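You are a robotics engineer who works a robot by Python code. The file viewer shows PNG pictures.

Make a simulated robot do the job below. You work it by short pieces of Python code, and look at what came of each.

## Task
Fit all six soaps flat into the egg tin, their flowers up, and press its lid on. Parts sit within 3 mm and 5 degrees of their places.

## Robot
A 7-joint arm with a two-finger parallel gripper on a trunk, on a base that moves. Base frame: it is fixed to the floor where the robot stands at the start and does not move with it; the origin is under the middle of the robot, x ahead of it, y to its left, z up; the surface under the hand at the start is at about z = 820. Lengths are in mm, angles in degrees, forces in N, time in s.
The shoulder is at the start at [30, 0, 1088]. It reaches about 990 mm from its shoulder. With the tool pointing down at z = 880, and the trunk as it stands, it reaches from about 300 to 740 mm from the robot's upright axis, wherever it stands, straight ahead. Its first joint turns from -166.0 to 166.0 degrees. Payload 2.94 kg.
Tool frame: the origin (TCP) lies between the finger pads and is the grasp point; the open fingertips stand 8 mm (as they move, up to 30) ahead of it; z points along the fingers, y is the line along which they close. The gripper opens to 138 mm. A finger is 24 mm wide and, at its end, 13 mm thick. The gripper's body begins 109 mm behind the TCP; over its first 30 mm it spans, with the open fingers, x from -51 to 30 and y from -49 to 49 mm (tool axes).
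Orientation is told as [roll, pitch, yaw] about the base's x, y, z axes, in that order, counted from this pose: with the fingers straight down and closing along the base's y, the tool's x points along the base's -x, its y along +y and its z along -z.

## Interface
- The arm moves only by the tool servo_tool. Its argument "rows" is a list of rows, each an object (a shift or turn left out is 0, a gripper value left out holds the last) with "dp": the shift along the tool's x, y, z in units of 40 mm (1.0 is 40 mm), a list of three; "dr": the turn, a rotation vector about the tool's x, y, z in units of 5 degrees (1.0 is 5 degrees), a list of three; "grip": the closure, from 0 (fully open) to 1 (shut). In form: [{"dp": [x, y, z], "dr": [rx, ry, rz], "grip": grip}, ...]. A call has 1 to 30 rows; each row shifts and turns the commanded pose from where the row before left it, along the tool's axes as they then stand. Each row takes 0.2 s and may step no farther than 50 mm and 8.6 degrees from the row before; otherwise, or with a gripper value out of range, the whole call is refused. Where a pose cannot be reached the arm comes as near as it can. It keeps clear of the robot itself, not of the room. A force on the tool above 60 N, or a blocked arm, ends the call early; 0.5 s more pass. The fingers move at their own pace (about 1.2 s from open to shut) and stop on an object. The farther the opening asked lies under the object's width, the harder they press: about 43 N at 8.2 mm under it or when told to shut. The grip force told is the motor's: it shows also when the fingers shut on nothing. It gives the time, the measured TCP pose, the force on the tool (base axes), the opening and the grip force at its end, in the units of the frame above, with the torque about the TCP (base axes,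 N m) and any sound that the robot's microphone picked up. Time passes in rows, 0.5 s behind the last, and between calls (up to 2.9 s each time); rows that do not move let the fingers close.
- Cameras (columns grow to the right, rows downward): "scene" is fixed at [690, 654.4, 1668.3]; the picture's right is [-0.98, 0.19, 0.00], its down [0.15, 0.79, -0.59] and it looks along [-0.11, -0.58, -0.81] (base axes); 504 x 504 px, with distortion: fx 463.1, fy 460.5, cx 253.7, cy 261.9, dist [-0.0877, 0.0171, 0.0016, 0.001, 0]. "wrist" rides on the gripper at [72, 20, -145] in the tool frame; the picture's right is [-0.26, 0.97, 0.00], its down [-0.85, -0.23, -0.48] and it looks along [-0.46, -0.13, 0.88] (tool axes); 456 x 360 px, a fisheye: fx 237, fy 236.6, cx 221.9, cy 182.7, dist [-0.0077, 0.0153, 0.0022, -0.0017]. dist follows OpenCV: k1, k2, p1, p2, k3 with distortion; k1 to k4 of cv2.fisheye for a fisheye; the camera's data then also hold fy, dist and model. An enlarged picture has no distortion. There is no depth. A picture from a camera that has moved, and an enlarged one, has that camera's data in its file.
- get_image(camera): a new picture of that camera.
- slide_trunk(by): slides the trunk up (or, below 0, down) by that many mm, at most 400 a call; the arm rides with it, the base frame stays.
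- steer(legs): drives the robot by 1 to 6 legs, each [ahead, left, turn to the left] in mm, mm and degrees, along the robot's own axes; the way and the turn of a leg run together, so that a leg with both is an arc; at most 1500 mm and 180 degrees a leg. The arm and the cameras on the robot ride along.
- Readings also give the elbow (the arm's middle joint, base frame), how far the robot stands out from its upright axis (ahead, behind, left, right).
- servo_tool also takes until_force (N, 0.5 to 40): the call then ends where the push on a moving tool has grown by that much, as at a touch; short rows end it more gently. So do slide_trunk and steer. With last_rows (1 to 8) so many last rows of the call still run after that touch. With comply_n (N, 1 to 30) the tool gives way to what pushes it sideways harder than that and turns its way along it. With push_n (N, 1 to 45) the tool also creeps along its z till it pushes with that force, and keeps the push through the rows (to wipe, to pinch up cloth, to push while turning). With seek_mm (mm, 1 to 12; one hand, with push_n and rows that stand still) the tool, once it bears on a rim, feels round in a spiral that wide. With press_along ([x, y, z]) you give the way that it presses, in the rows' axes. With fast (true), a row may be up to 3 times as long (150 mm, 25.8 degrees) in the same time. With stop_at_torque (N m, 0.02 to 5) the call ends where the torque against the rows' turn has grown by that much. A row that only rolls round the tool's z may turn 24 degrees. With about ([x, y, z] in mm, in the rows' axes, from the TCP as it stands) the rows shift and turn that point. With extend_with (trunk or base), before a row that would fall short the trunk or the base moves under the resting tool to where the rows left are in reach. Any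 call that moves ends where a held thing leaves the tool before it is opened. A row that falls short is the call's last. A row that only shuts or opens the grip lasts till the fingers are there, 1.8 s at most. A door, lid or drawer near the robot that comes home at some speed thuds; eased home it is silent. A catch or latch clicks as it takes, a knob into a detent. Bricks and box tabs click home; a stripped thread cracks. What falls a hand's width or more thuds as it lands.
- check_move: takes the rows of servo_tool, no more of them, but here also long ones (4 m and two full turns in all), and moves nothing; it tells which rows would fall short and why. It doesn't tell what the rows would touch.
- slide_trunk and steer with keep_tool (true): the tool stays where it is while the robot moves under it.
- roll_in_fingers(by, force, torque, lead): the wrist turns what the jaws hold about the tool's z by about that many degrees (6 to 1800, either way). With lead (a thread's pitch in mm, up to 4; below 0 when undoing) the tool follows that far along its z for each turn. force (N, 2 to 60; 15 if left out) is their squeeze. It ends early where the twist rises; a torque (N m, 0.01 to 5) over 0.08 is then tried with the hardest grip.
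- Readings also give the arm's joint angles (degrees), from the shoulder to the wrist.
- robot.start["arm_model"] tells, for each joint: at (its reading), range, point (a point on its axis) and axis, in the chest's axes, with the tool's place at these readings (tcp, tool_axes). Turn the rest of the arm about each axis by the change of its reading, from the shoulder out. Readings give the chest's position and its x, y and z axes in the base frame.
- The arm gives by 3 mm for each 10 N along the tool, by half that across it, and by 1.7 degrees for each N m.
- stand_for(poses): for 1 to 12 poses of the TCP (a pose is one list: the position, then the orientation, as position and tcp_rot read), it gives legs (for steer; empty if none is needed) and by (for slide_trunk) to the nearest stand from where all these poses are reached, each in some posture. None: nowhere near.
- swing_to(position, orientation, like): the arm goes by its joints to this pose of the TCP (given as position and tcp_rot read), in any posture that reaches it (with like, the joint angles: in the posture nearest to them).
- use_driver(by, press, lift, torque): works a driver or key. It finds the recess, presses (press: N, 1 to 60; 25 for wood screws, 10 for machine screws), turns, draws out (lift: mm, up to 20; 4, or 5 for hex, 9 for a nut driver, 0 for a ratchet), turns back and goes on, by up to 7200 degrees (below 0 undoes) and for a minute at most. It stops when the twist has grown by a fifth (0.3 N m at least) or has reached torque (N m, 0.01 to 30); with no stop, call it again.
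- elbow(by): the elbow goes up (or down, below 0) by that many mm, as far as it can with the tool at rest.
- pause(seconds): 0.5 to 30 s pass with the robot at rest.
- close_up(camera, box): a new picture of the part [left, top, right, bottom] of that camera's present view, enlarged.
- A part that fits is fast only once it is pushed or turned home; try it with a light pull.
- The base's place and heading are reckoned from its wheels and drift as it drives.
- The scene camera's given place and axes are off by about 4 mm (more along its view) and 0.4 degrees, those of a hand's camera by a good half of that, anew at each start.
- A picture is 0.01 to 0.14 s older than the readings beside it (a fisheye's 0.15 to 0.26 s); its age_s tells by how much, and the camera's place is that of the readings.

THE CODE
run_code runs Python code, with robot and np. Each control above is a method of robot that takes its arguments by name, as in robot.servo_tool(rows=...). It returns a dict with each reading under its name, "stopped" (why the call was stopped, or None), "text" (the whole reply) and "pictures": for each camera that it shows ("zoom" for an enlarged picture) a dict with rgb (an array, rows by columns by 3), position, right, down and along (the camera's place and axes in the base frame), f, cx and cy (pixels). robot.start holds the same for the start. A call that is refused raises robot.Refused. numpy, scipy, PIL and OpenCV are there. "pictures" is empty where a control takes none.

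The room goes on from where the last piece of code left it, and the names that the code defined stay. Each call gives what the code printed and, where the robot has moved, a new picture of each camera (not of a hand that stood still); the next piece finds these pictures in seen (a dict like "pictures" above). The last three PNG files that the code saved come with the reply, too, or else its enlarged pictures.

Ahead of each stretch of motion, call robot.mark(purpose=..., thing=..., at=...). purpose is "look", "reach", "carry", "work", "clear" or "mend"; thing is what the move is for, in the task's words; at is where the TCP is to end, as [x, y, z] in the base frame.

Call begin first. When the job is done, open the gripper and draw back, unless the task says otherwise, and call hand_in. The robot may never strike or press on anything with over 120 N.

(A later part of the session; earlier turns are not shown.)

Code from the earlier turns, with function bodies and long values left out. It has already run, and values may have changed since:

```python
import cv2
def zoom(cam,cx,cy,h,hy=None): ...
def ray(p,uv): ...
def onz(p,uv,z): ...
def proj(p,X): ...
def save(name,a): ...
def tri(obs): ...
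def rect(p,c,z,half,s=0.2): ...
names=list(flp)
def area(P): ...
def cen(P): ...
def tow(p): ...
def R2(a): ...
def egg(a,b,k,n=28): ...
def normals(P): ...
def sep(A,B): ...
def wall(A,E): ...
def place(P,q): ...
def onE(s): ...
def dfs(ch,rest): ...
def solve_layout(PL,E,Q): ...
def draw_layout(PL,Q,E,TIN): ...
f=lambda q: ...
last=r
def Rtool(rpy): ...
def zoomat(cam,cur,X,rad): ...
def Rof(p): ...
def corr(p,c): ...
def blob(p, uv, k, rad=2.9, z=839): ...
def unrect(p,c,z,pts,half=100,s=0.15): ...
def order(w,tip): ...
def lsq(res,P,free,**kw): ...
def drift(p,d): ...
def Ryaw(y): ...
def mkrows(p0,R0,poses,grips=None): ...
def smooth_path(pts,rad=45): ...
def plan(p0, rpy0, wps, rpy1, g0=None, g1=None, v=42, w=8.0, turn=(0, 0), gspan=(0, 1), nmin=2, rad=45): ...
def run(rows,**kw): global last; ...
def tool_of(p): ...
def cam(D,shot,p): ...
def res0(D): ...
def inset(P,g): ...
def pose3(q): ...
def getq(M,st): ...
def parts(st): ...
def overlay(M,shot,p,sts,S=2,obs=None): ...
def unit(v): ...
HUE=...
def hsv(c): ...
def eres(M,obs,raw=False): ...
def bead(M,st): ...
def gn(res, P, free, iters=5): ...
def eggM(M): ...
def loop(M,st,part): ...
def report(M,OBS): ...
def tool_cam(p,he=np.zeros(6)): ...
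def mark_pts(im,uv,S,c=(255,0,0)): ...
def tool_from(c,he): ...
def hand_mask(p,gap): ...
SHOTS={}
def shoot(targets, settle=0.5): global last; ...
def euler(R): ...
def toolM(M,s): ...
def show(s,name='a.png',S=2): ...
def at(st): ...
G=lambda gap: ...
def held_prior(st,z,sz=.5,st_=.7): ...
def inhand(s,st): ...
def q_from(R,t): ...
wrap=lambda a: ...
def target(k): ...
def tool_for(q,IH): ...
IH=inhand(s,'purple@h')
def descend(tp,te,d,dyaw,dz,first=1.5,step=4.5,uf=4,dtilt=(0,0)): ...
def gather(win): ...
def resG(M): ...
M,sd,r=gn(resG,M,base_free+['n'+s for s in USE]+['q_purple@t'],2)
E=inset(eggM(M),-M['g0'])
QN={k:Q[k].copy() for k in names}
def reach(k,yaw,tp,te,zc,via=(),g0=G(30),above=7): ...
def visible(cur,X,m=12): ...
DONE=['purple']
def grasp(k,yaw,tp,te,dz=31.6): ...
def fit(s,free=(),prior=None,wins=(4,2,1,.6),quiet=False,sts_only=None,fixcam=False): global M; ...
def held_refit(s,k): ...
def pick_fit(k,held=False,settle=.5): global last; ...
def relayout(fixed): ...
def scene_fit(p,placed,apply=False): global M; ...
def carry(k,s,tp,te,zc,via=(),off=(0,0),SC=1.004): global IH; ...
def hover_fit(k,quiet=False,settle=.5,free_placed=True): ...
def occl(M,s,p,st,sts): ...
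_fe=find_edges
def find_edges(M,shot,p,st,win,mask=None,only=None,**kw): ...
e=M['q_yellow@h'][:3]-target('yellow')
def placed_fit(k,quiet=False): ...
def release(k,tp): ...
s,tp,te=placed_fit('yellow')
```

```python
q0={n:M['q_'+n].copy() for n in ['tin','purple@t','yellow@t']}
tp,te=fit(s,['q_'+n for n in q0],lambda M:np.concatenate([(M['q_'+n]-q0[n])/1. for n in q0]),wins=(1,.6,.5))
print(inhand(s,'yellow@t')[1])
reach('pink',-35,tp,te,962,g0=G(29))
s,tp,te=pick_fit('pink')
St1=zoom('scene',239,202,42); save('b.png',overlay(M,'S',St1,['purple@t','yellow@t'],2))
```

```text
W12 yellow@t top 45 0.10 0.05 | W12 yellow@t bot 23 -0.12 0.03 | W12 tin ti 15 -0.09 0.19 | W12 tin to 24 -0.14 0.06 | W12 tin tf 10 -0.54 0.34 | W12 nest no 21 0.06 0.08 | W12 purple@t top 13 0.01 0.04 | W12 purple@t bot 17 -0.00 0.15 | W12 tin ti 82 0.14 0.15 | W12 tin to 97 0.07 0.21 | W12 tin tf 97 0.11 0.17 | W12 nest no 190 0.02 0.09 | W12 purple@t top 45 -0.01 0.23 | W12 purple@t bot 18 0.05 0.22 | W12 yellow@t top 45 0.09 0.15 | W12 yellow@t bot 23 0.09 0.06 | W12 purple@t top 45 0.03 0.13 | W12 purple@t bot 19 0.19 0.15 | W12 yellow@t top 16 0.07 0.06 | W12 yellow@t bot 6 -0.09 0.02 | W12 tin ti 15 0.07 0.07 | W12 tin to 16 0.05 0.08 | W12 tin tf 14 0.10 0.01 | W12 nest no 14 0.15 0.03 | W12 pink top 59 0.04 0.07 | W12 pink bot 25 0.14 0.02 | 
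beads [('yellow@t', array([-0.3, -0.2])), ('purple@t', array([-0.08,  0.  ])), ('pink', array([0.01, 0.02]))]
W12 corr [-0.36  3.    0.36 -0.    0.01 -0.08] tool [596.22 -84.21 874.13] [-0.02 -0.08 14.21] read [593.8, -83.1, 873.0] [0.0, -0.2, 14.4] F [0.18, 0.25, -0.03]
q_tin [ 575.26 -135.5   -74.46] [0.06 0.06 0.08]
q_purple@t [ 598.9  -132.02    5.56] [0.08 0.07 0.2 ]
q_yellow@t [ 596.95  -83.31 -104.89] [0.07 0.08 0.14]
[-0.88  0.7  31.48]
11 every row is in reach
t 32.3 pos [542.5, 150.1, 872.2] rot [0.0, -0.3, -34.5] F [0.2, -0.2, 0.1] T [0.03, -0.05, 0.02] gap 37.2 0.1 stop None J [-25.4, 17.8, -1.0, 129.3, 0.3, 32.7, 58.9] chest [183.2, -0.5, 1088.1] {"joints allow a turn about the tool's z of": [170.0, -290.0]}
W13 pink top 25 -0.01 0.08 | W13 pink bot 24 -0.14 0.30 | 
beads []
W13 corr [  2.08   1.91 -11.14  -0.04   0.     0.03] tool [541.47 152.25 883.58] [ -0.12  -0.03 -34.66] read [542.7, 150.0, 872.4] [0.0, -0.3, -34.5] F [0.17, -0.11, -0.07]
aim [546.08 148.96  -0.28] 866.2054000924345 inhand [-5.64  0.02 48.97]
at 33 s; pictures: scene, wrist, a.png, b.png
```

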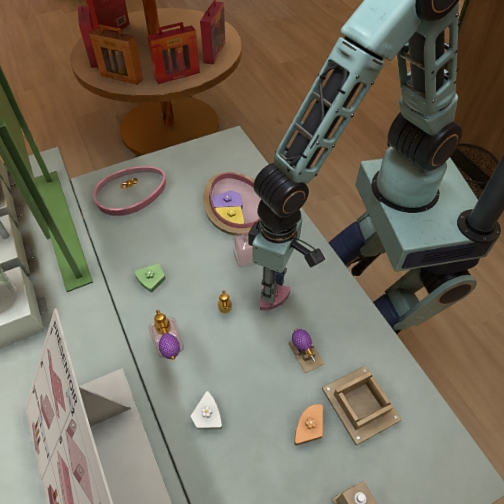

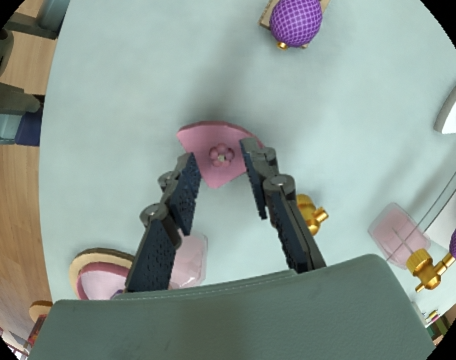

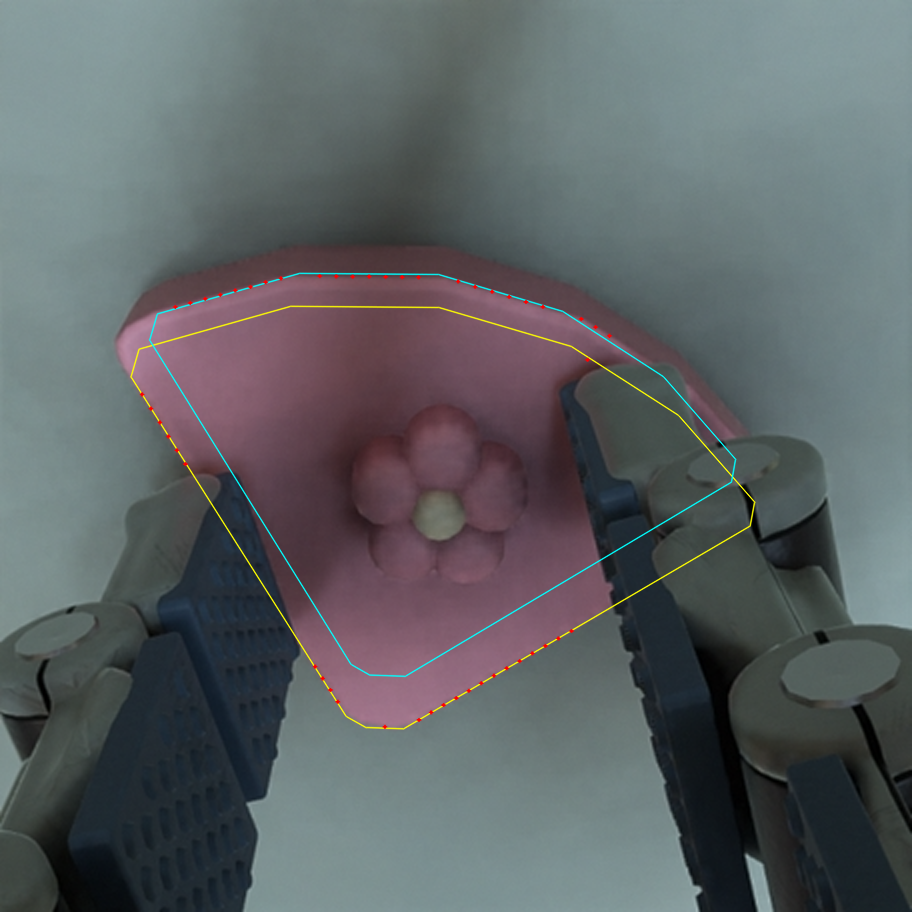

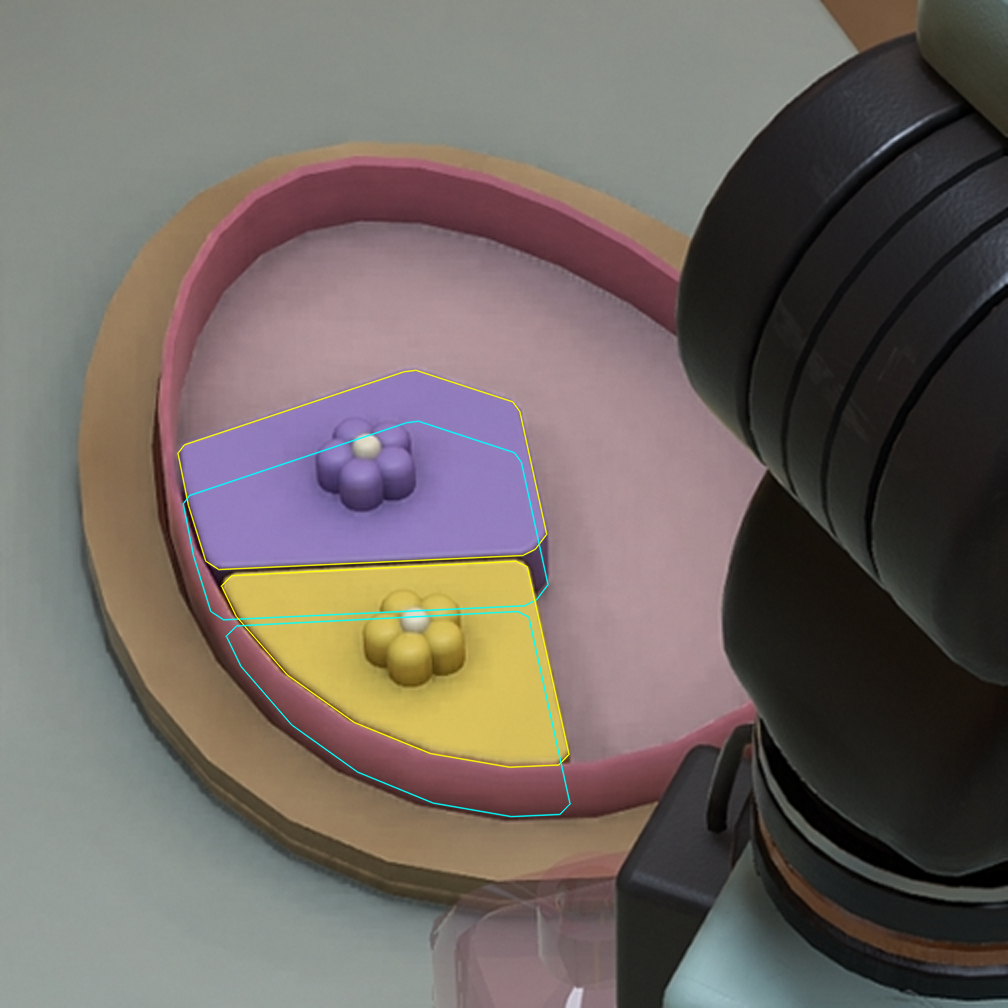

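```python
def bead_init(s,k):
    global M
    p=SHOTS[s]['V'][0][1]; M['n'+s]=np.zeros(6); c=cam(M,s,p); X=bead(M,k); uv=proj(c,X)[0]; pm=np.linalg.norm(proj(c,X+c['right'])[0]-uv)
    im=cv2.GaussianBlur(p['rgb'].astype(float),(0,0),pm*1.2); t=im.sum(2)+1; r,g,b=[im[...,i]/t for i in range(3)]
    f={'purple':g-b,'green':r-g,'pink':g-r,'yellow':b-r,'white':r-b,'orange':b-r}[k]
    yy,xx=np.indices(f.shape); f=np.where(np.hypot(xx-uv[0],yy-uv[1])<8*pm,f,-9); v,u=np.unravel_index(f.argmax(),f.shape)
    u=blob(c,np.array([u,v],float),k,z=X[2]); d=X-onz(c,u,X[2])[0]; M['n'+s][:3]=Rof(p).T@d
def pick_fit(k,held=False,settle=.5):
    global last
    if settle: last=robot.pause(seconds=settle)
    cur=robot.get_image(camera='wrist')['pictures']['wrist']
    st=k+'@h' if held else k
    T=[(at(k),52,[st])]+[(at(n),50,[n]) for n in names if n!=k and n not in DONE and visible(cur,at(n))]
    if visible(cur,at('tin'),0): T.append((at('tin'),105,['nest']))
    if visible(cur,at('lid'),0): T.append((at('lid'),100,['lid']))
    s=shoot(T,0)
    if not held: bead_init(s,k)
    tp,te=held_refit(s,k) if held else fit(s,wins=(1.6,1,.6))
    show(s); print('aim',M['q_'+k],M['zt']+M['hs']+31.6,'inhand',inhand(s,st)[1]); return s,tp,te
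bead_init(s,'pink'); tp,te=fit(s,wins=(1.6,1,.6)); show(s); print(inhand(s,'pink')[1])
M2=scene_fit(St1,['purple','yellow'])
```

```text
W13 pink top 48 0.03 0.06 | W13 pink bot 12 -0.10 0.04 | 
beads [('pink', array([ 0.08, -0.09]))]
W13 corr [ 1.65  2.49  1.08 -0.02 -0.01  0.02] tool [545.19 147.14 873.09] [ -0.13  -0.01 -34.65] read [542.7, 150.0, 872.4] [0.0, -0.3, -34.5] F [0.17, -0.11, -0.07]
[ 0.3   2.09 38.48]
S tin ti 87 0.05 0.13 | S tin to 58 0.11 0.15 | S tin tf 62 0.06 0.07 | S nest no 131 0.00 0.07 | S purple@t top 78 0.07 0.11 | S yellow@t top 83 -0.05 0.17 | 
tin [ 574.96 -135.36  -74.41] [-0.3   0.15  0.05]
nest [ 574.81 -135.92  -74.48] [-0.05  0.05  0.13]
purple@t [ 599.17 -132.52    6.1 ] [ 0.27 -0.5   0.53]
yellow@t [ 596.88  -83.89 -105.13] [-0.07 -0.58 -0.24]
at 33 s; pictures: a.png
```

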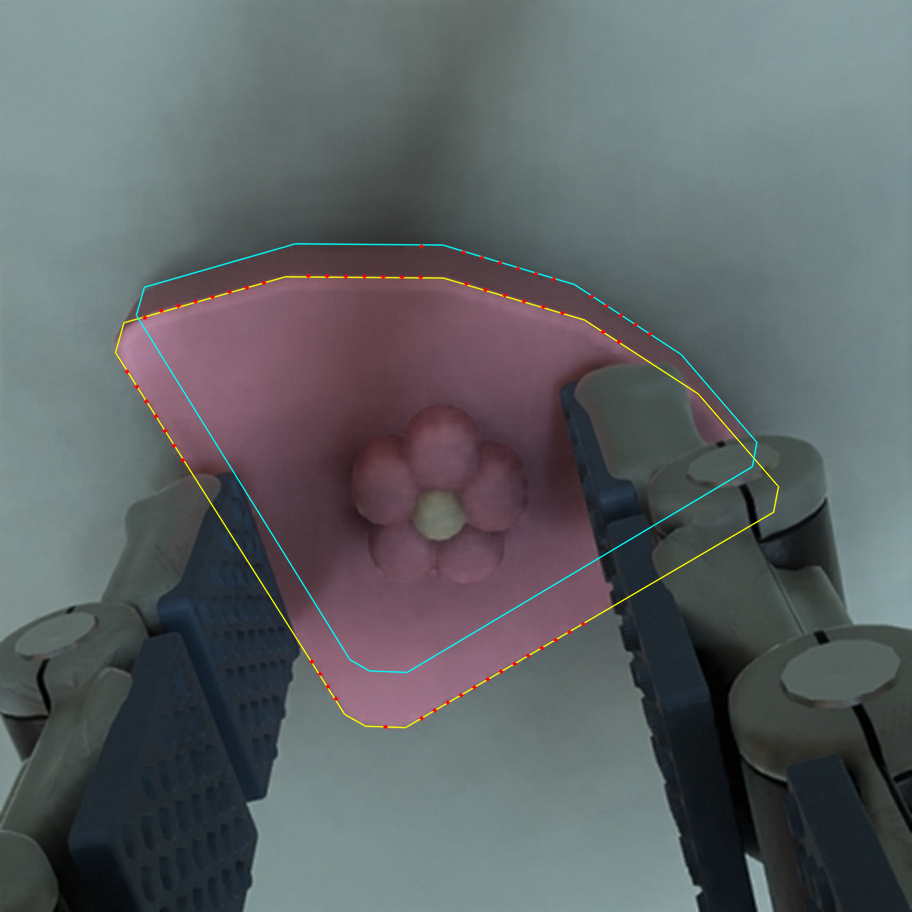

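```python
HUE['pink']=(305,360)
grasp('pink',-35,tp,te)
s,tp,te=pick_fit('pink',held=True,settle=0)
for st in ['tin','purple@t','yellow@t']: M['q_'+st]=(M['q_'+st]*2+M2['q_'+st])/3
relayout(DONE)
```

```text
t 34.1 pos [542.0, 150.3, 866.2] rot [0.1, -0.1, -35.1] F [-0.2, 0.1, -0.2] T [0.01, -0.02, 0.01] gap 19.8 21.4 stop None J [-25.5, 18.9, -1.0, 129.3, 0.4, 31.7, 59.4] chest [183.3, -0.6, 1088.1] {'mean force': [-0.16, -0.27, -0.07], "joints allow a turn about the tool's z of": [170.0, -290.0]}
W14 pink@h top 36 0.03 0.06 | W14 pink@h bot 28 -0.06 0.06 | 
beads [('pink@h', array([-0.02, -0.08]))]
W14 corr [ 1.98  3.09  0.89 -0.01  0.03  0.01] tool [545.9  148.81 866.23] [ -0.09   0.08 -35.24] read [542.0, 150.3, 866.2] [0.1, -0.1, -35.1] F [-0.16, -0.27, -0.07]
q_pink@h [545.69 149.09  -0.35 834.6   -0.08   0.  ] [0.95 0.95 0.3  0.2  0.26 0.25]
aim [546.08 148.96  -0.28] 866.2054000924345 inhand [ 0.29  0.16 31.62]
green [ 535.52 -132.02  162.42] vs nominal [ 0.09  0.25 -0.19]
pink [544.42 -81.55  15.05] vs nominal [-0.14 -0.2  -0.11]
white [ 559.79 -180.6    34.18] vs nominal [-0.14  0.35  0.35]
orange [ 605.73 -184.97    9.89] vs nominal [-0.65  0.03  0.41]
{'green': 1.46, 'pink': 0.94, 'white': 1.59, 'orange': 1.61} {'gr-pu': 1.47, 'pu-pi': 0.88, 'pi-gr': 1.48, 'pi-ye': 1.61, 'pu-wh': 1.7, 'gr-wh': 1.54, 'pu-or': 1.54, 'or-wh': 1.54}
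at 34 s; pictures: scene, wrist, a.png
```

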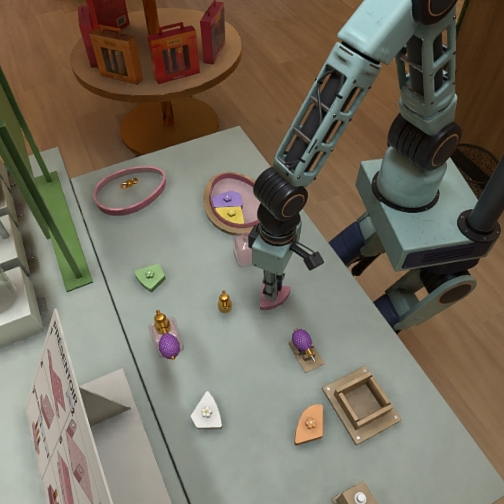

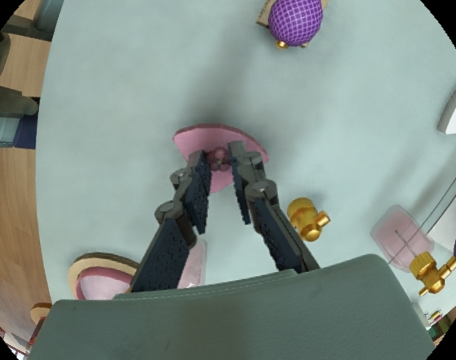

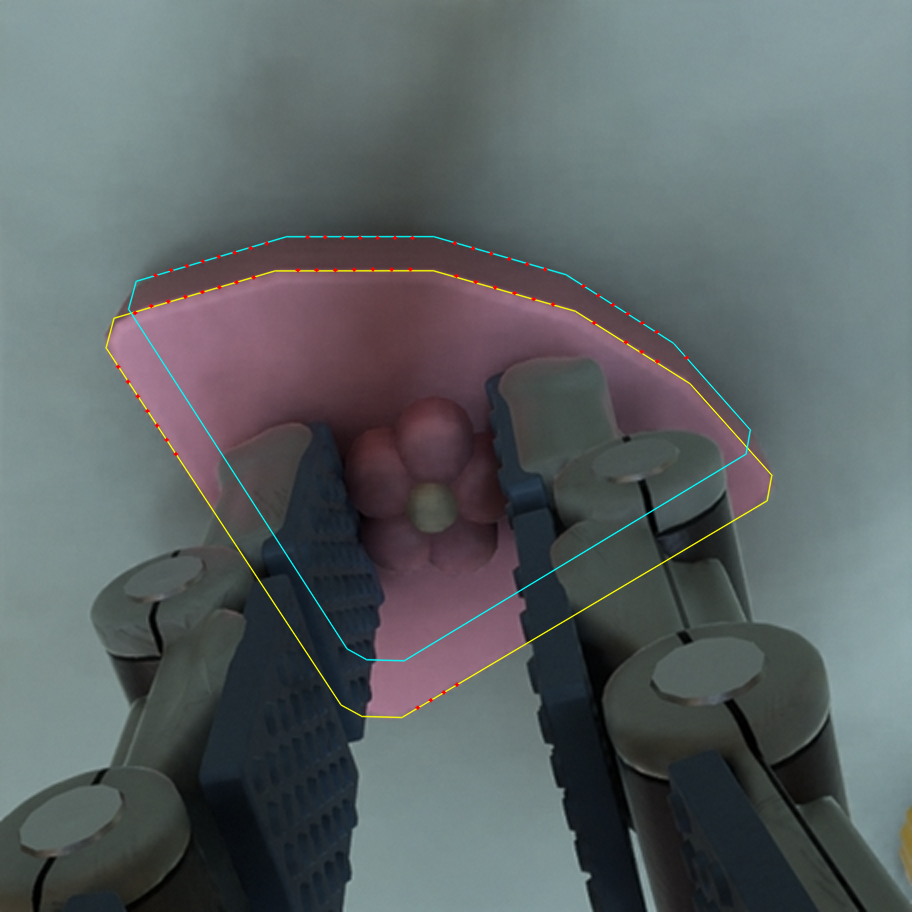

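```python
def hover_fit(k,quiet=False,settle=.5):
    st=k+'@h'; c=np.r_[target(k)[:2],850]; pl=[n+'@t' for n in DONE]
    s=shoot([(c,55,[st,'tin','nest']+pl),(at('tin'),112,['tin','nest',st]+pl)]+[(at(n),45,[n,st]+[x for x in pl if x!=n]+['tin','nest']) for n in pl],settle)
    cur=SHOTS[s]['full']
    for n in ['lid']+[n for n in names if n not in DONE and n!=k]:
        if visible(cur,at(n),5) or (n=='lid' and visible(cur,at(n)-[60,0,0],5)): SHOTS[s]['V'].append((s,zoomat('wrist',cur,at(n),100 if n=='lid' else 50),[n]))
    tp,tR=toolM(M,s); M['q_'+st]=q_from(tR@IH[0],tp+tR@IH[1])
    fit(s,wins=(5,3,1.6,1),quiet=True,sts_only=['nest'])
    tp,tR=toolM(M,s); M['q_'+st]=q_from(tR@IH[0],tp+tR@IH[1])
    q0={n:M['q_'+n].copy() for n in pl+['tin']}
    def pr(M):
        tp,tR=toolM(M,s); q=q_from(tR@IH[0],tp+tR@IH[1]); d=M['q_'+st]-q; d[2]=wrap(d[2])
        return np.concatenate([d/[.4,.4,.6,.3,.6,.6]]+[(M['q_'+n]-q0[n])/.5 for n in q0])
    tp,te=fit(s,['q_'+st]+['q_'+n for n in q0],pr,wins=(1.,.7,.5),quiet=quiet); show(s)
    print('moved',{n:(M['q_'+n]-q0[n]).round(2).tolist() for n in q0})
    q=M['q_'+st]; err=q[:3]-target(k); err[2]=wrap(err[2])
    print('ERR',err,'bottom over rim %.2f'%(q[3]-M['hs']-M['zr']),'over floor %.2f'%(q[3]-M['hs']-M['zr']+M['ht']),'tilt',q[4:],'inhand',inhand(s,st)[1],'wall gap',wall(place(M['P'+k],q[:3]),place(E,M['q_tin'])).min().round(2),{n:sep(place(M['P'+k],q[:3]),place(M['P'+n],M['q_'+n+'@t'][:3])).round(2).item() for n in DONE})
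    return s,tp,te
def report(M,OBS):
    d={}
    for ob,x in zip(OBS,eres(M,OBS,True)): d.setdefault(ob['st']+' '+ob['pt'],[]).append(x)
    print(' | '.join('%s %d %.2f %.2f'%(k,len(np.concatenate(v)),np.median(np.concatenate(v)),np.concatenate(v).std()) for k,v in d.items()))
carry('pink',s,tp,te,970,off=(-.7,-.7))
s,tp,te=hover_fit('pink')
```

```text
to [543.99 -83.39 896.12] [ -0.09   0.08 -19.84]
11 every row is in reach
t 36.8 pos [542.4, -80.8, 893.9] rot [0.0, 0.0, -19.6] F [0.2, -1.0, -1.0] T [0.0, 0.03, 0.03] gap 19.8 20.6 stop None J [-0.8, 12.7, -16.0, 132.7, 6.1, 35.2, -0.1] chest [183.3, -0.6, 1088.1] {"joints allow a turn about the tool's z of": [230.0, -240.0]}
pink@h top 82 0.04 0.08 | pink@h bot 56 -0.02 0.07 | tin ti 124 -0.04 0.21 | nest no 118 -0.05 0.07 | purple@t top 31 0.01 0.08 | yellow@t top 16 -0.00 0.03 | tin to 38 0.26 0.22 | tin tf 29 -0.13 0.32 | green top 55 0.01 0.05 | green bot 16 0.11 0.06
beads [('pink@h', array([ 0.1 , -0.22])), ('purple@t', array([0.03, 0.05])), ('green', array([ 0.07, -0.06]))]
W15 corr [-0.79  2.48  1.21  0.1   0.08  0.01] tool [545.51 -82.73 894.42] [  0.14   0.2  -19.81] read [542.8, -80.9, 894.1] [0.0, -0.1, -19.7] F [-0.01, 0.19, -0.76]
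q_pink@h [545.14 -82.4   15.18 862.91   0.16  -0.5 ] [0.11 0.12 0.21 0.27 0.39 0.32]
q_purple@t [ 599.06 -132.27    5.62] [0.13 0.11 0.23]
q_yellow@t [ 596.91  -83.65 -104.95] [0.5  0.14 0.47]
q_tin [ 574.82 -135.    -73.8 ] [0.08 0.11 0.12]
moved {'purple@t': [0.06, -0.08, -0.12], 'yellow@t': [-0.02, -0.15, 0.02], 'tin': [-0.34, 0.45, 0.64]}
ERR [ 1.66 -0.95 -0.51] bottom over rim 3.92 over floor 20.26 tilt [ 0.16 -0.5 ] inhand [ 0.35  0.11 31.51] wall gap 2.15 {'purple': -0.13, 'yellow': 0.83}
at 37 s; pictures: scene, wrist, a.png
```

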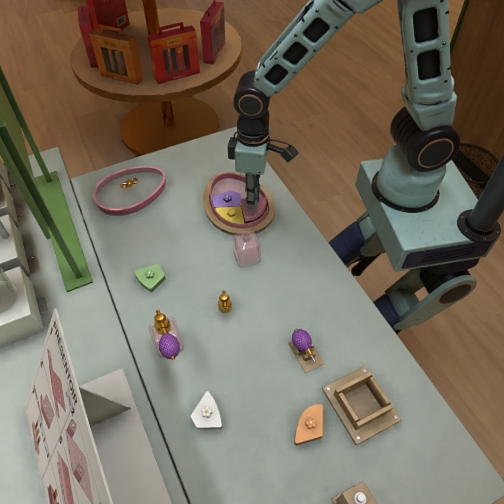

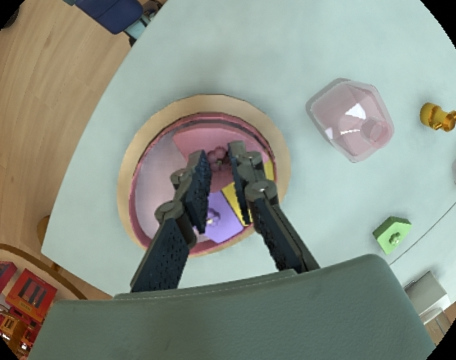

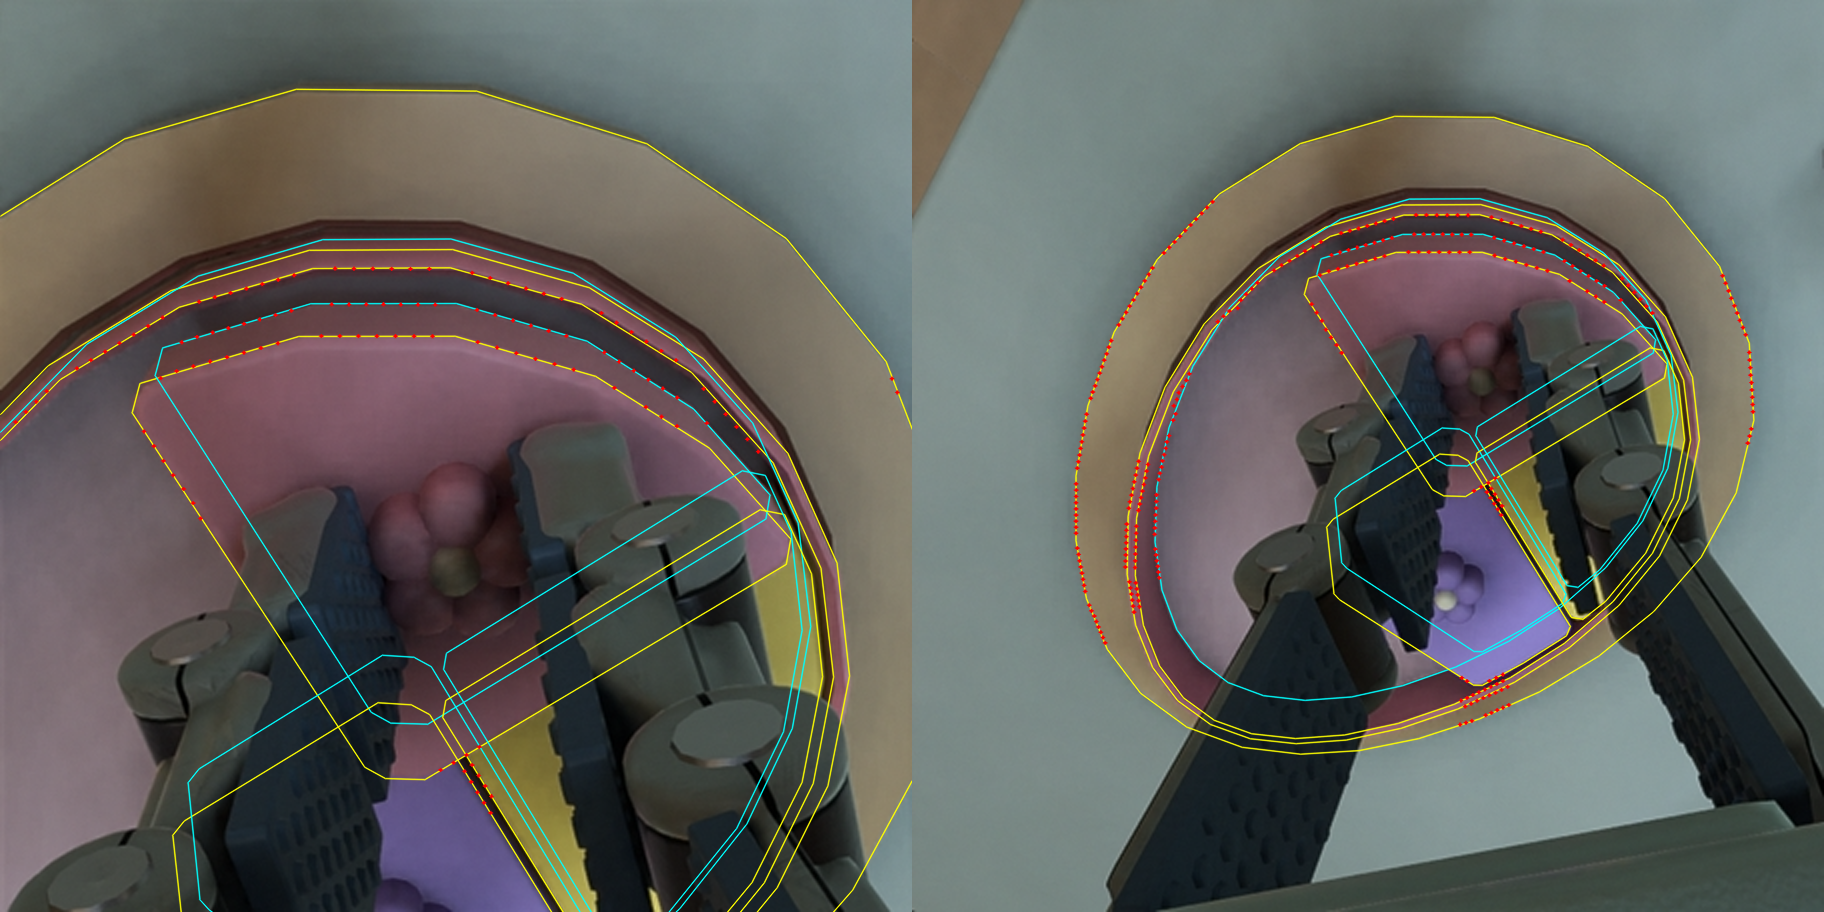

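```python
M['q_tin']=np.array([575.05,-135.35,-74.35]); relayout(DONE)
e=M['q_pink@h'][:3]-target('pink'); print(e)
descend(tp,te,-e[:2]+[-0.5,-0.4],-e[2],18.3,first=2)
s,tp,te=hover_fit('pink')
```

```text
green [ 535.48 -131.97  162.37] vs nominal [ 0.1   0.32 -0.34]
pink [544.41 -81.52  14.97] vs nominal [-0.06 -0.03 -0.29]
white [ 559.72 -180.52   34.13] vs nominal [-0.15  0.32  0.2 ]
orange [ 605.64 -184.99    9.76] vs nominal [-0.5  -0.07  0.18]
{'green': 1.5, 'pink': 1.07, 'white': 1.58, 'orange': 1.57} {'gr-pu': 1.57, 'pu-pi': 1.01, 'pi-gr': 1.46, 'pi-ye': 1.61, 'pu-wh': 1.64, 'gr-wh': 1.51, 'pu-or': 1.47, 'or-wh': 1.49}
[ 0.72 -0.88  0.21]
t 38.8 pos [541.1, -80.6, 875.7] rot [0.1, -0.1, -19.7] F [0.6, 0.1, -0.6] T [0.0, 0.0, -0.02] gap 19.8 20.6 stop None J [-0.1, 15.2, -15.3, 133.5, 7.6, 32.0, -1.3] chest [183.4, -0.6, 1088.1] {"joints allow a turn about the tool's z of": [230.0, -240.0]}
pink@h top 80 0.02 0.08 | tin ti 106 -0.02 0.24 | nest no 118 -0.03 0.06 | purple@t top 45 0.00 0.07 | yellow@t top 27 -0.00 0.02 | tin to 44 0.21 0.28 | tin tf 27 -0.07 0.34 | green top 55 0.02 0.05 | green bot 17 0.12 0.06
beads [('pink@h', array([ 0.13, -0.15])), ('purple@t', array([0.03, 0.05])), ('yellow@t', array([ 0.94, -0.04])), ('green', array([ 0.05, -0.1 ]))]
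W16 corr [2.41 2.   0.75 0.15 0.11 0.11] tool [544.69 -82.3  877.1 ] [  0.12   0.2  -19.83] read [541.1, -80.7, 876.0] [0.1, -0.1, -19.7] F [-0.42, 0.21, -0.31]
q_pink@h [544.44 -81.92  15.16 845.54   0.41  -0.19] [0.11 0.13 0.29 0.3  0.5  0.34]
q_purple@t [ 599.12 -132.31    5.59] [0.14 0.1  0.2 ]
q_yellow@t [ 597.09  -83.7  -105.01] [0.22 0.13 0.4 ]
q_tin [ 574.95 -135.23  -73.66] [0.08 0.12 0.14]
moved {'purple@t': [0.07, -0.04, -0.04], 'yellow@t': [0.18, -0.05, -0.06], 'tin': [-0.1, 0.12, 0.69]}
ERR [ 0.77 -0.15 -0.49] bottom over rim -13.45 over floor 2.89 tilt [ 0.41 -0.19] inhand [ 0.25  0.21 31.56] wall gap 1.52 {'purple': 0.79, 'yellow': 1.69}
at 39 s; pictures: scene, wrist, a.png
```

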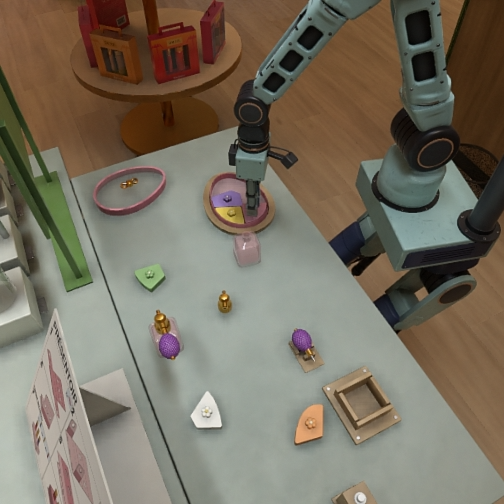

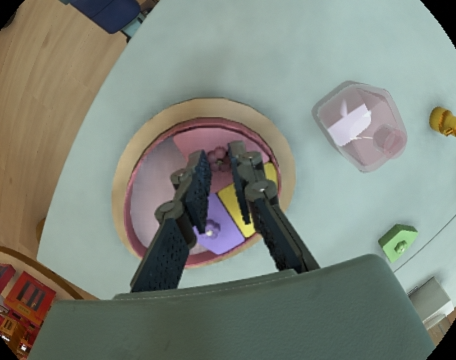

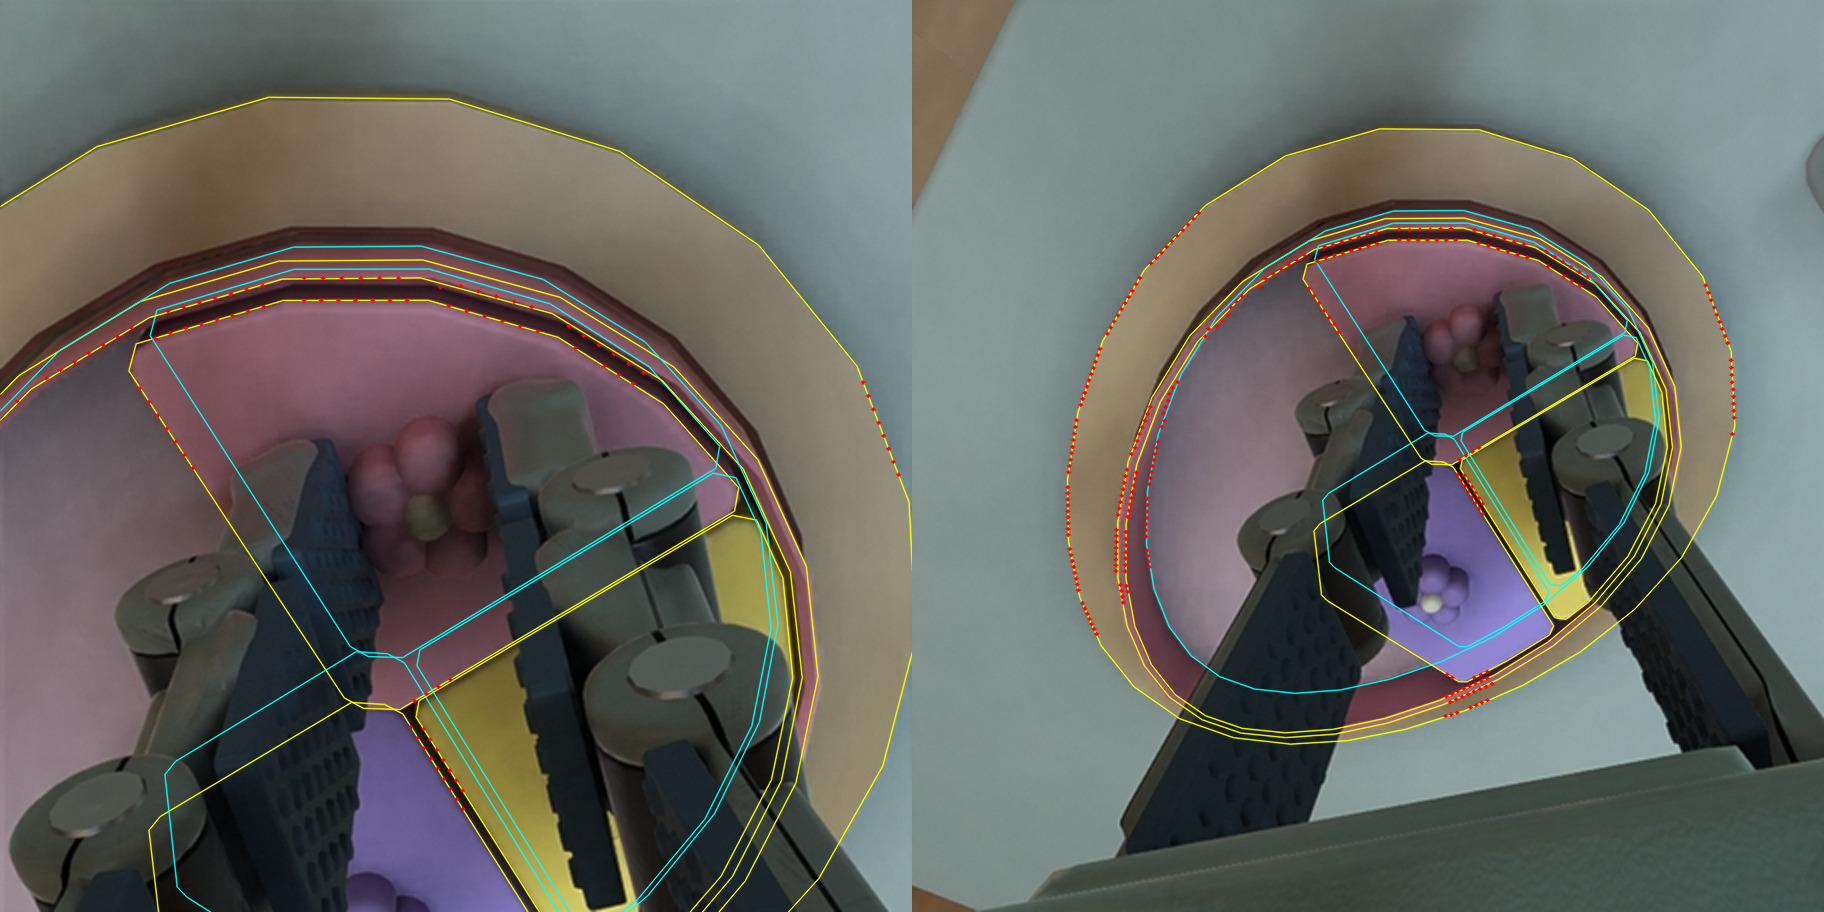

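```python
M['q_tin']=np.array([575.05,-135.35,-74.2])
def release(k,tp):
    robot.mark(purpose='clear',thing=k+' soap',at=[float(tp[0]),float(tp[1]),915])
    run([{'grip':G(18)},{'grip':G(22)},{'grip':G(29)}])
def placed_fit(k,quiet=False):
    st=k+'@t'; M['q_'+st]=M['q_'+k+'@h'][:3].copy()
    if k not in DONE: DONE.append(k)
    pl=[n+'@t' for n in DONE]
    s=shoot([(at(st),55,[st,'tin','nest']+pl[:-1]),(at('tin'),108,['tin','nest']+pl)]+[(at(n),45,[n]+[x for x in pl if x!=n]+['tin','nest']) for n in pl[:-1]],0)
    cur=SHOTS[s]['full']; M['n'+s]=M['nW%d'%(int(s[1:])-1)].copy()
    for n in ['lid']+[n for n in names if n not in DONE]:
        if visible(cur,at(n),5) or (n=='lid' and visible(cur,at(n)-[60,0,0],5)): SHOTS[s]['V'].append((s,zoomat('wrist',cur,at(n),100 if n=='lid' else 50),[n]))
    fit(s,wins=(4,2.5,1.6,1),quiet=True,sts_only=['nest'])
    q0={n:M['q_'+n].copy() for n in pl+['tin']}
    pr=lambda M:np.concatenate([(M['q_'+n]-q0[n])/1. for n in q0])
    tp,te=fit(s,['q_'+n for n in q0],pr,wins=(1,.6,.5),quiet=quiet); show(s)
    print('moved',{n:(M['q_'+n]-q0[n]).round(2).tolist() for n in q0},'inhand',inhand(s,st)[1]); state()
    return s,tp,te
def state(X=None):
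    X=X or M
    for n in DONE:
        e=X['q_'+n+'@t'][:3]-np.r_[place(QN[n][None,:2],X['q_tin'])[0],QN[n][2]+X['q_tin'][2]]; e[2]=wrap(e[2]); print(n,X['q_'+n+'@t'],'off nominal',e,'wall',wall(place(X['P'+n],X['q_'+n+'@t']),place(E,X['q_tin'])).min().round(2))
descend(tp,te,[-0.1,0.1],0,4,first=1.6,step=.8,uf=2.5)
release('pink',tp)
s,tp,te=placed_fit('pink')
```

```text
t 40.8 pos [540.9, -79.4, 874.4] rot [0.0, -0.1, -19.7] F [-0.2, -0.1, 0.1] T [-0.02, -0.01, 0.01] gap 19.8 21.2 stop stopped in row 4: the force on the tool changed by as much as was asked; the commanded pose now lies on the row's line, as far along as the tool got J [-0.2, 15.4, -15.1, 133.7, 7.7, 31.5, -1.3] chest [183.3, -0.6, 1088.1] {"joints allow a turn about the tool's z of": [230.0, -240.0], 'stopped in row 4': "the force on the tool changed by as much as was asked; the commanded pose now lies on the row's line, as far along as the tool got"}
t 42.0 pos [540.8, -79.4, 874.5] rot [0.0, -0.1, -19.7] F [0.3, -0.9, -0.4] T [0.03, 0.02, 0.02] gap 29.5 0.0 stop None J [-0.2, 15.4, -15.1, 133.7, 7.7, 31.5, -1.3] chest [183.3, -0.6, 1088.1] {'mean force': [0.02, 0.07, 0.13], "joints allow a turn about the tool's z of": [230.0, -240.0]}
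pink@t top 94 -0.07 0.12 | tin ti 75 0.14 0.15 | nest no 106 -0.01 0.07 | purple@t top 127 0.02 0.09 | yellow@t top 109 0.01 0.05 | tin to 62 0.16 0.12 | tin tf 26 0.09 0.31 | green top 55 0.02 0.06 | green bot 18 0.11 0.08
beads [('pink@t', array([-0.03,  0.25])), ('purple@t', array([0.12, 0.06])), ('green', array([ 0.02, -0.09]))]
W17 corr [2.29 1.77 0.51 0.18 0.03 0.  ] tool [543.98 -80.86 874.89] [  0.04   0.16 -19.84] read [540.8, -79.4, 874.5] [0.0, -0.1, -19.7] F [0.02, 0.07, 0.13]
q_purple@t [ 599.13 -132.28    5.53] [0.1  0.09 0.17]
q_yellow@t [ 597.24  -83.71 -105.07] [0.14 0.09 0.14]
q_pink@t [544.16 -80.94  14.74] [0.11 0.14 0.23]
q_tin [ 575.23 -135.52  -74.66] [0.08 0.16 0.16]
moved {'purple@t': [0.0, 0.03, -0.06], 'yellow@t': [0.15, -0.01, -0.06], 'pink@t': [-0.29, 0.98, -0.42], 'tin': [0.18, -0.17, -0.46]} inhand [-0.29 -0.04 32.24]
purple [ 599.13 -132.28    5.53] off nominal [0.12 1.08 0.35] wall 0.91
yellow [ 597.24  -83.71 -105.07] off nominal [-0.28  0.57  0.53] wall 0.97
pink [544.16 -80.94  14.74] off nominal [-0.77  0.64 -0.2 ] wall 0.31
at 42 s; pictures: scene, wrist, a.png
```

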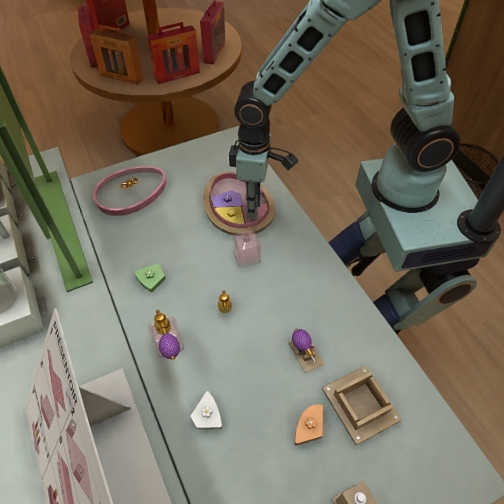

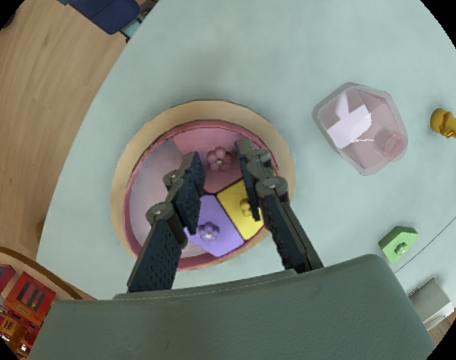

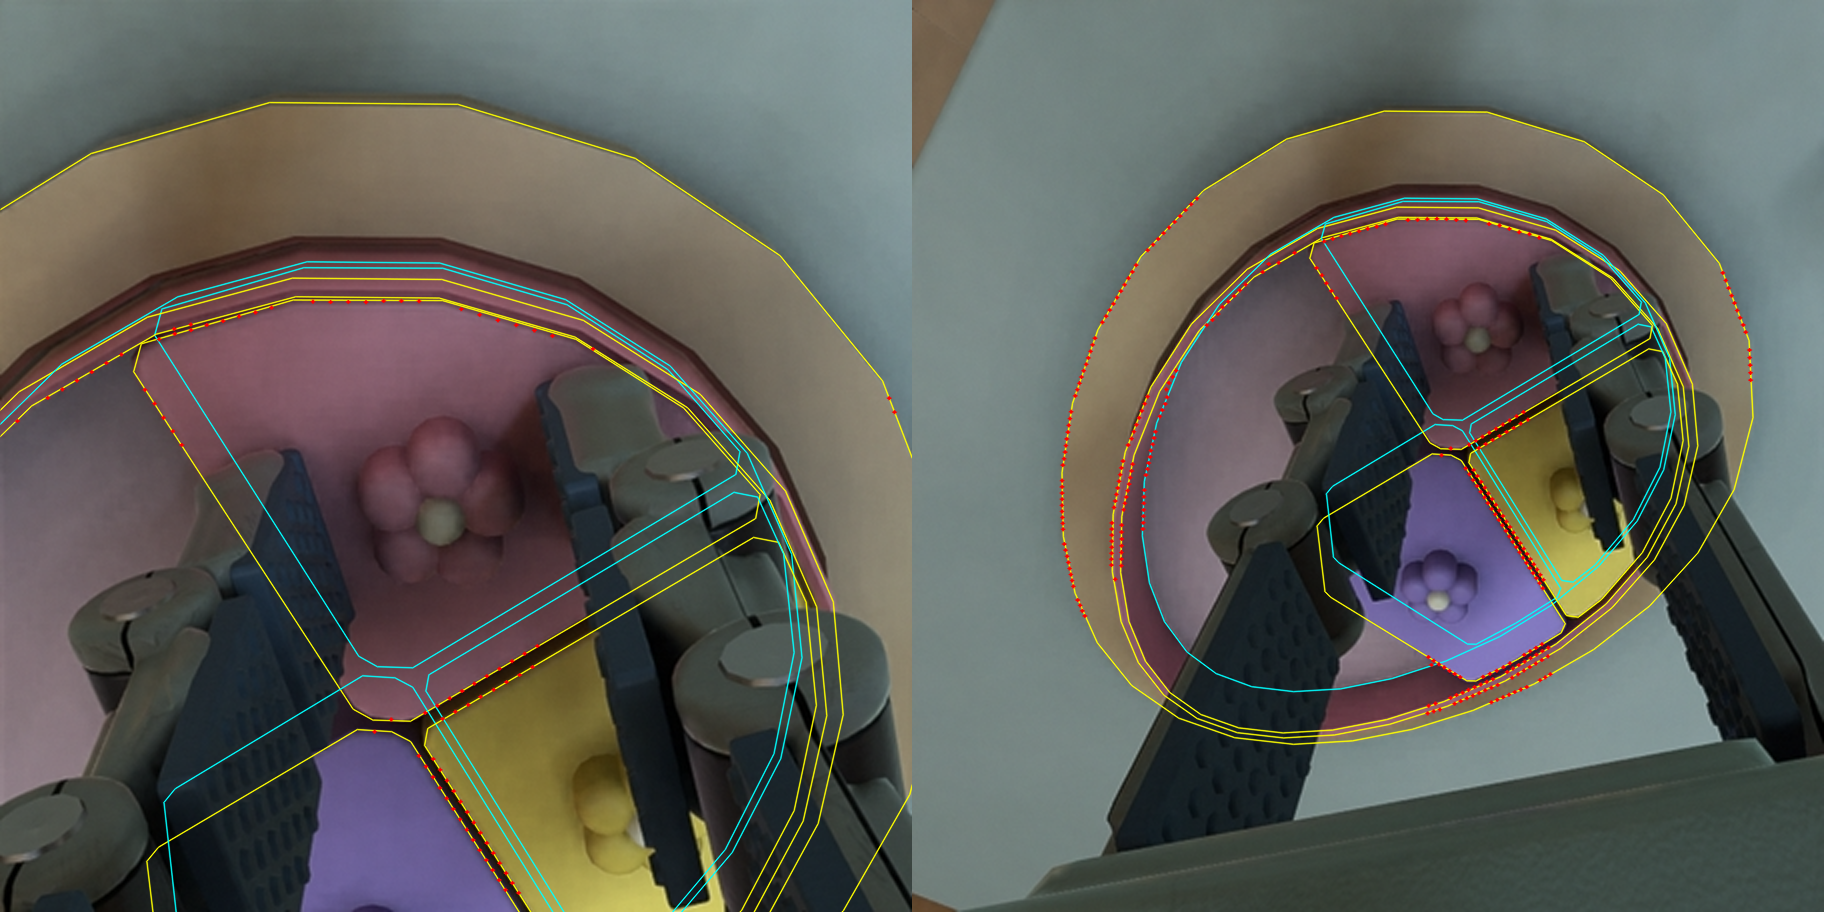

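```python
reach('green',-111,tp,te,955,g0=G(29))
s,tp,te=pick_fit('green')
St1=zoom('scene',239,202,42); M2=scene_fit(St1,DONE); save('b.png',overlay(M2,'S',St1,[],2))
```

```text
14 every row is in reach
t 45.2 pos [797.0, 51.9, 874.6] rot [0.1, 0.1, -111.2] F [0.5, -0.4, 0.9] T [-0.04, -0.01, 0.03] gap 35.8 0.1 stop None J [-19.4, 46.9, -23.0, 80.3, 20.0, 56.7, 103.3] chest [183.3, -0.6, 1088.1] {"joints allow a turn about the tool's z of": [90.0, -320.0]}
green top 49 -0.01 0.09 | green bot 19 0.11 0.17
beads [('green', array([-0.05,  0.13]))]
W18 corr [3.57 1.2  0.53 0.01 0.06 0.02] tool [796.37  50.08 874.52] [   0.21    0.33 -111.26] read [796.6, 51.9, 874.5] [0.3, 0.2, -111.1] F [-0.52, -0.12, -0.01]
aim [798.14  51.88   0.04] 866.2054000924345 inhand [ 2.08  0.85 39.93]
tin ti 124 0.13 0.14 | tin to 84 0.02 0.22 | tin tf 93 0.08 0.14 | nest no 209 -0.04 0.05 | purple@t top 78 0.06 0.12 | yellow@t top 83 -0.05 0.14 | pink@t top 51 -0.07 0.24
tin [ 575.   -135.39  -74.77] [-0.23  0.13 -0.11]
nest [ 574.88 -135.98  -74.58] [ 0.01 -0.    0.02]
purple@t [ 599.06 -132.53    6.06] [-0.07 -0.25  0.53]
yellow@t [ 596.72  -83.9  -105.12] [-0.52 -0.19 -0.05]
pink@t [544.17 -80.76  14.98] [0.02 0.18 0.23]
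at 46 s; pictures: scene, wrist, a.png, b.png
```

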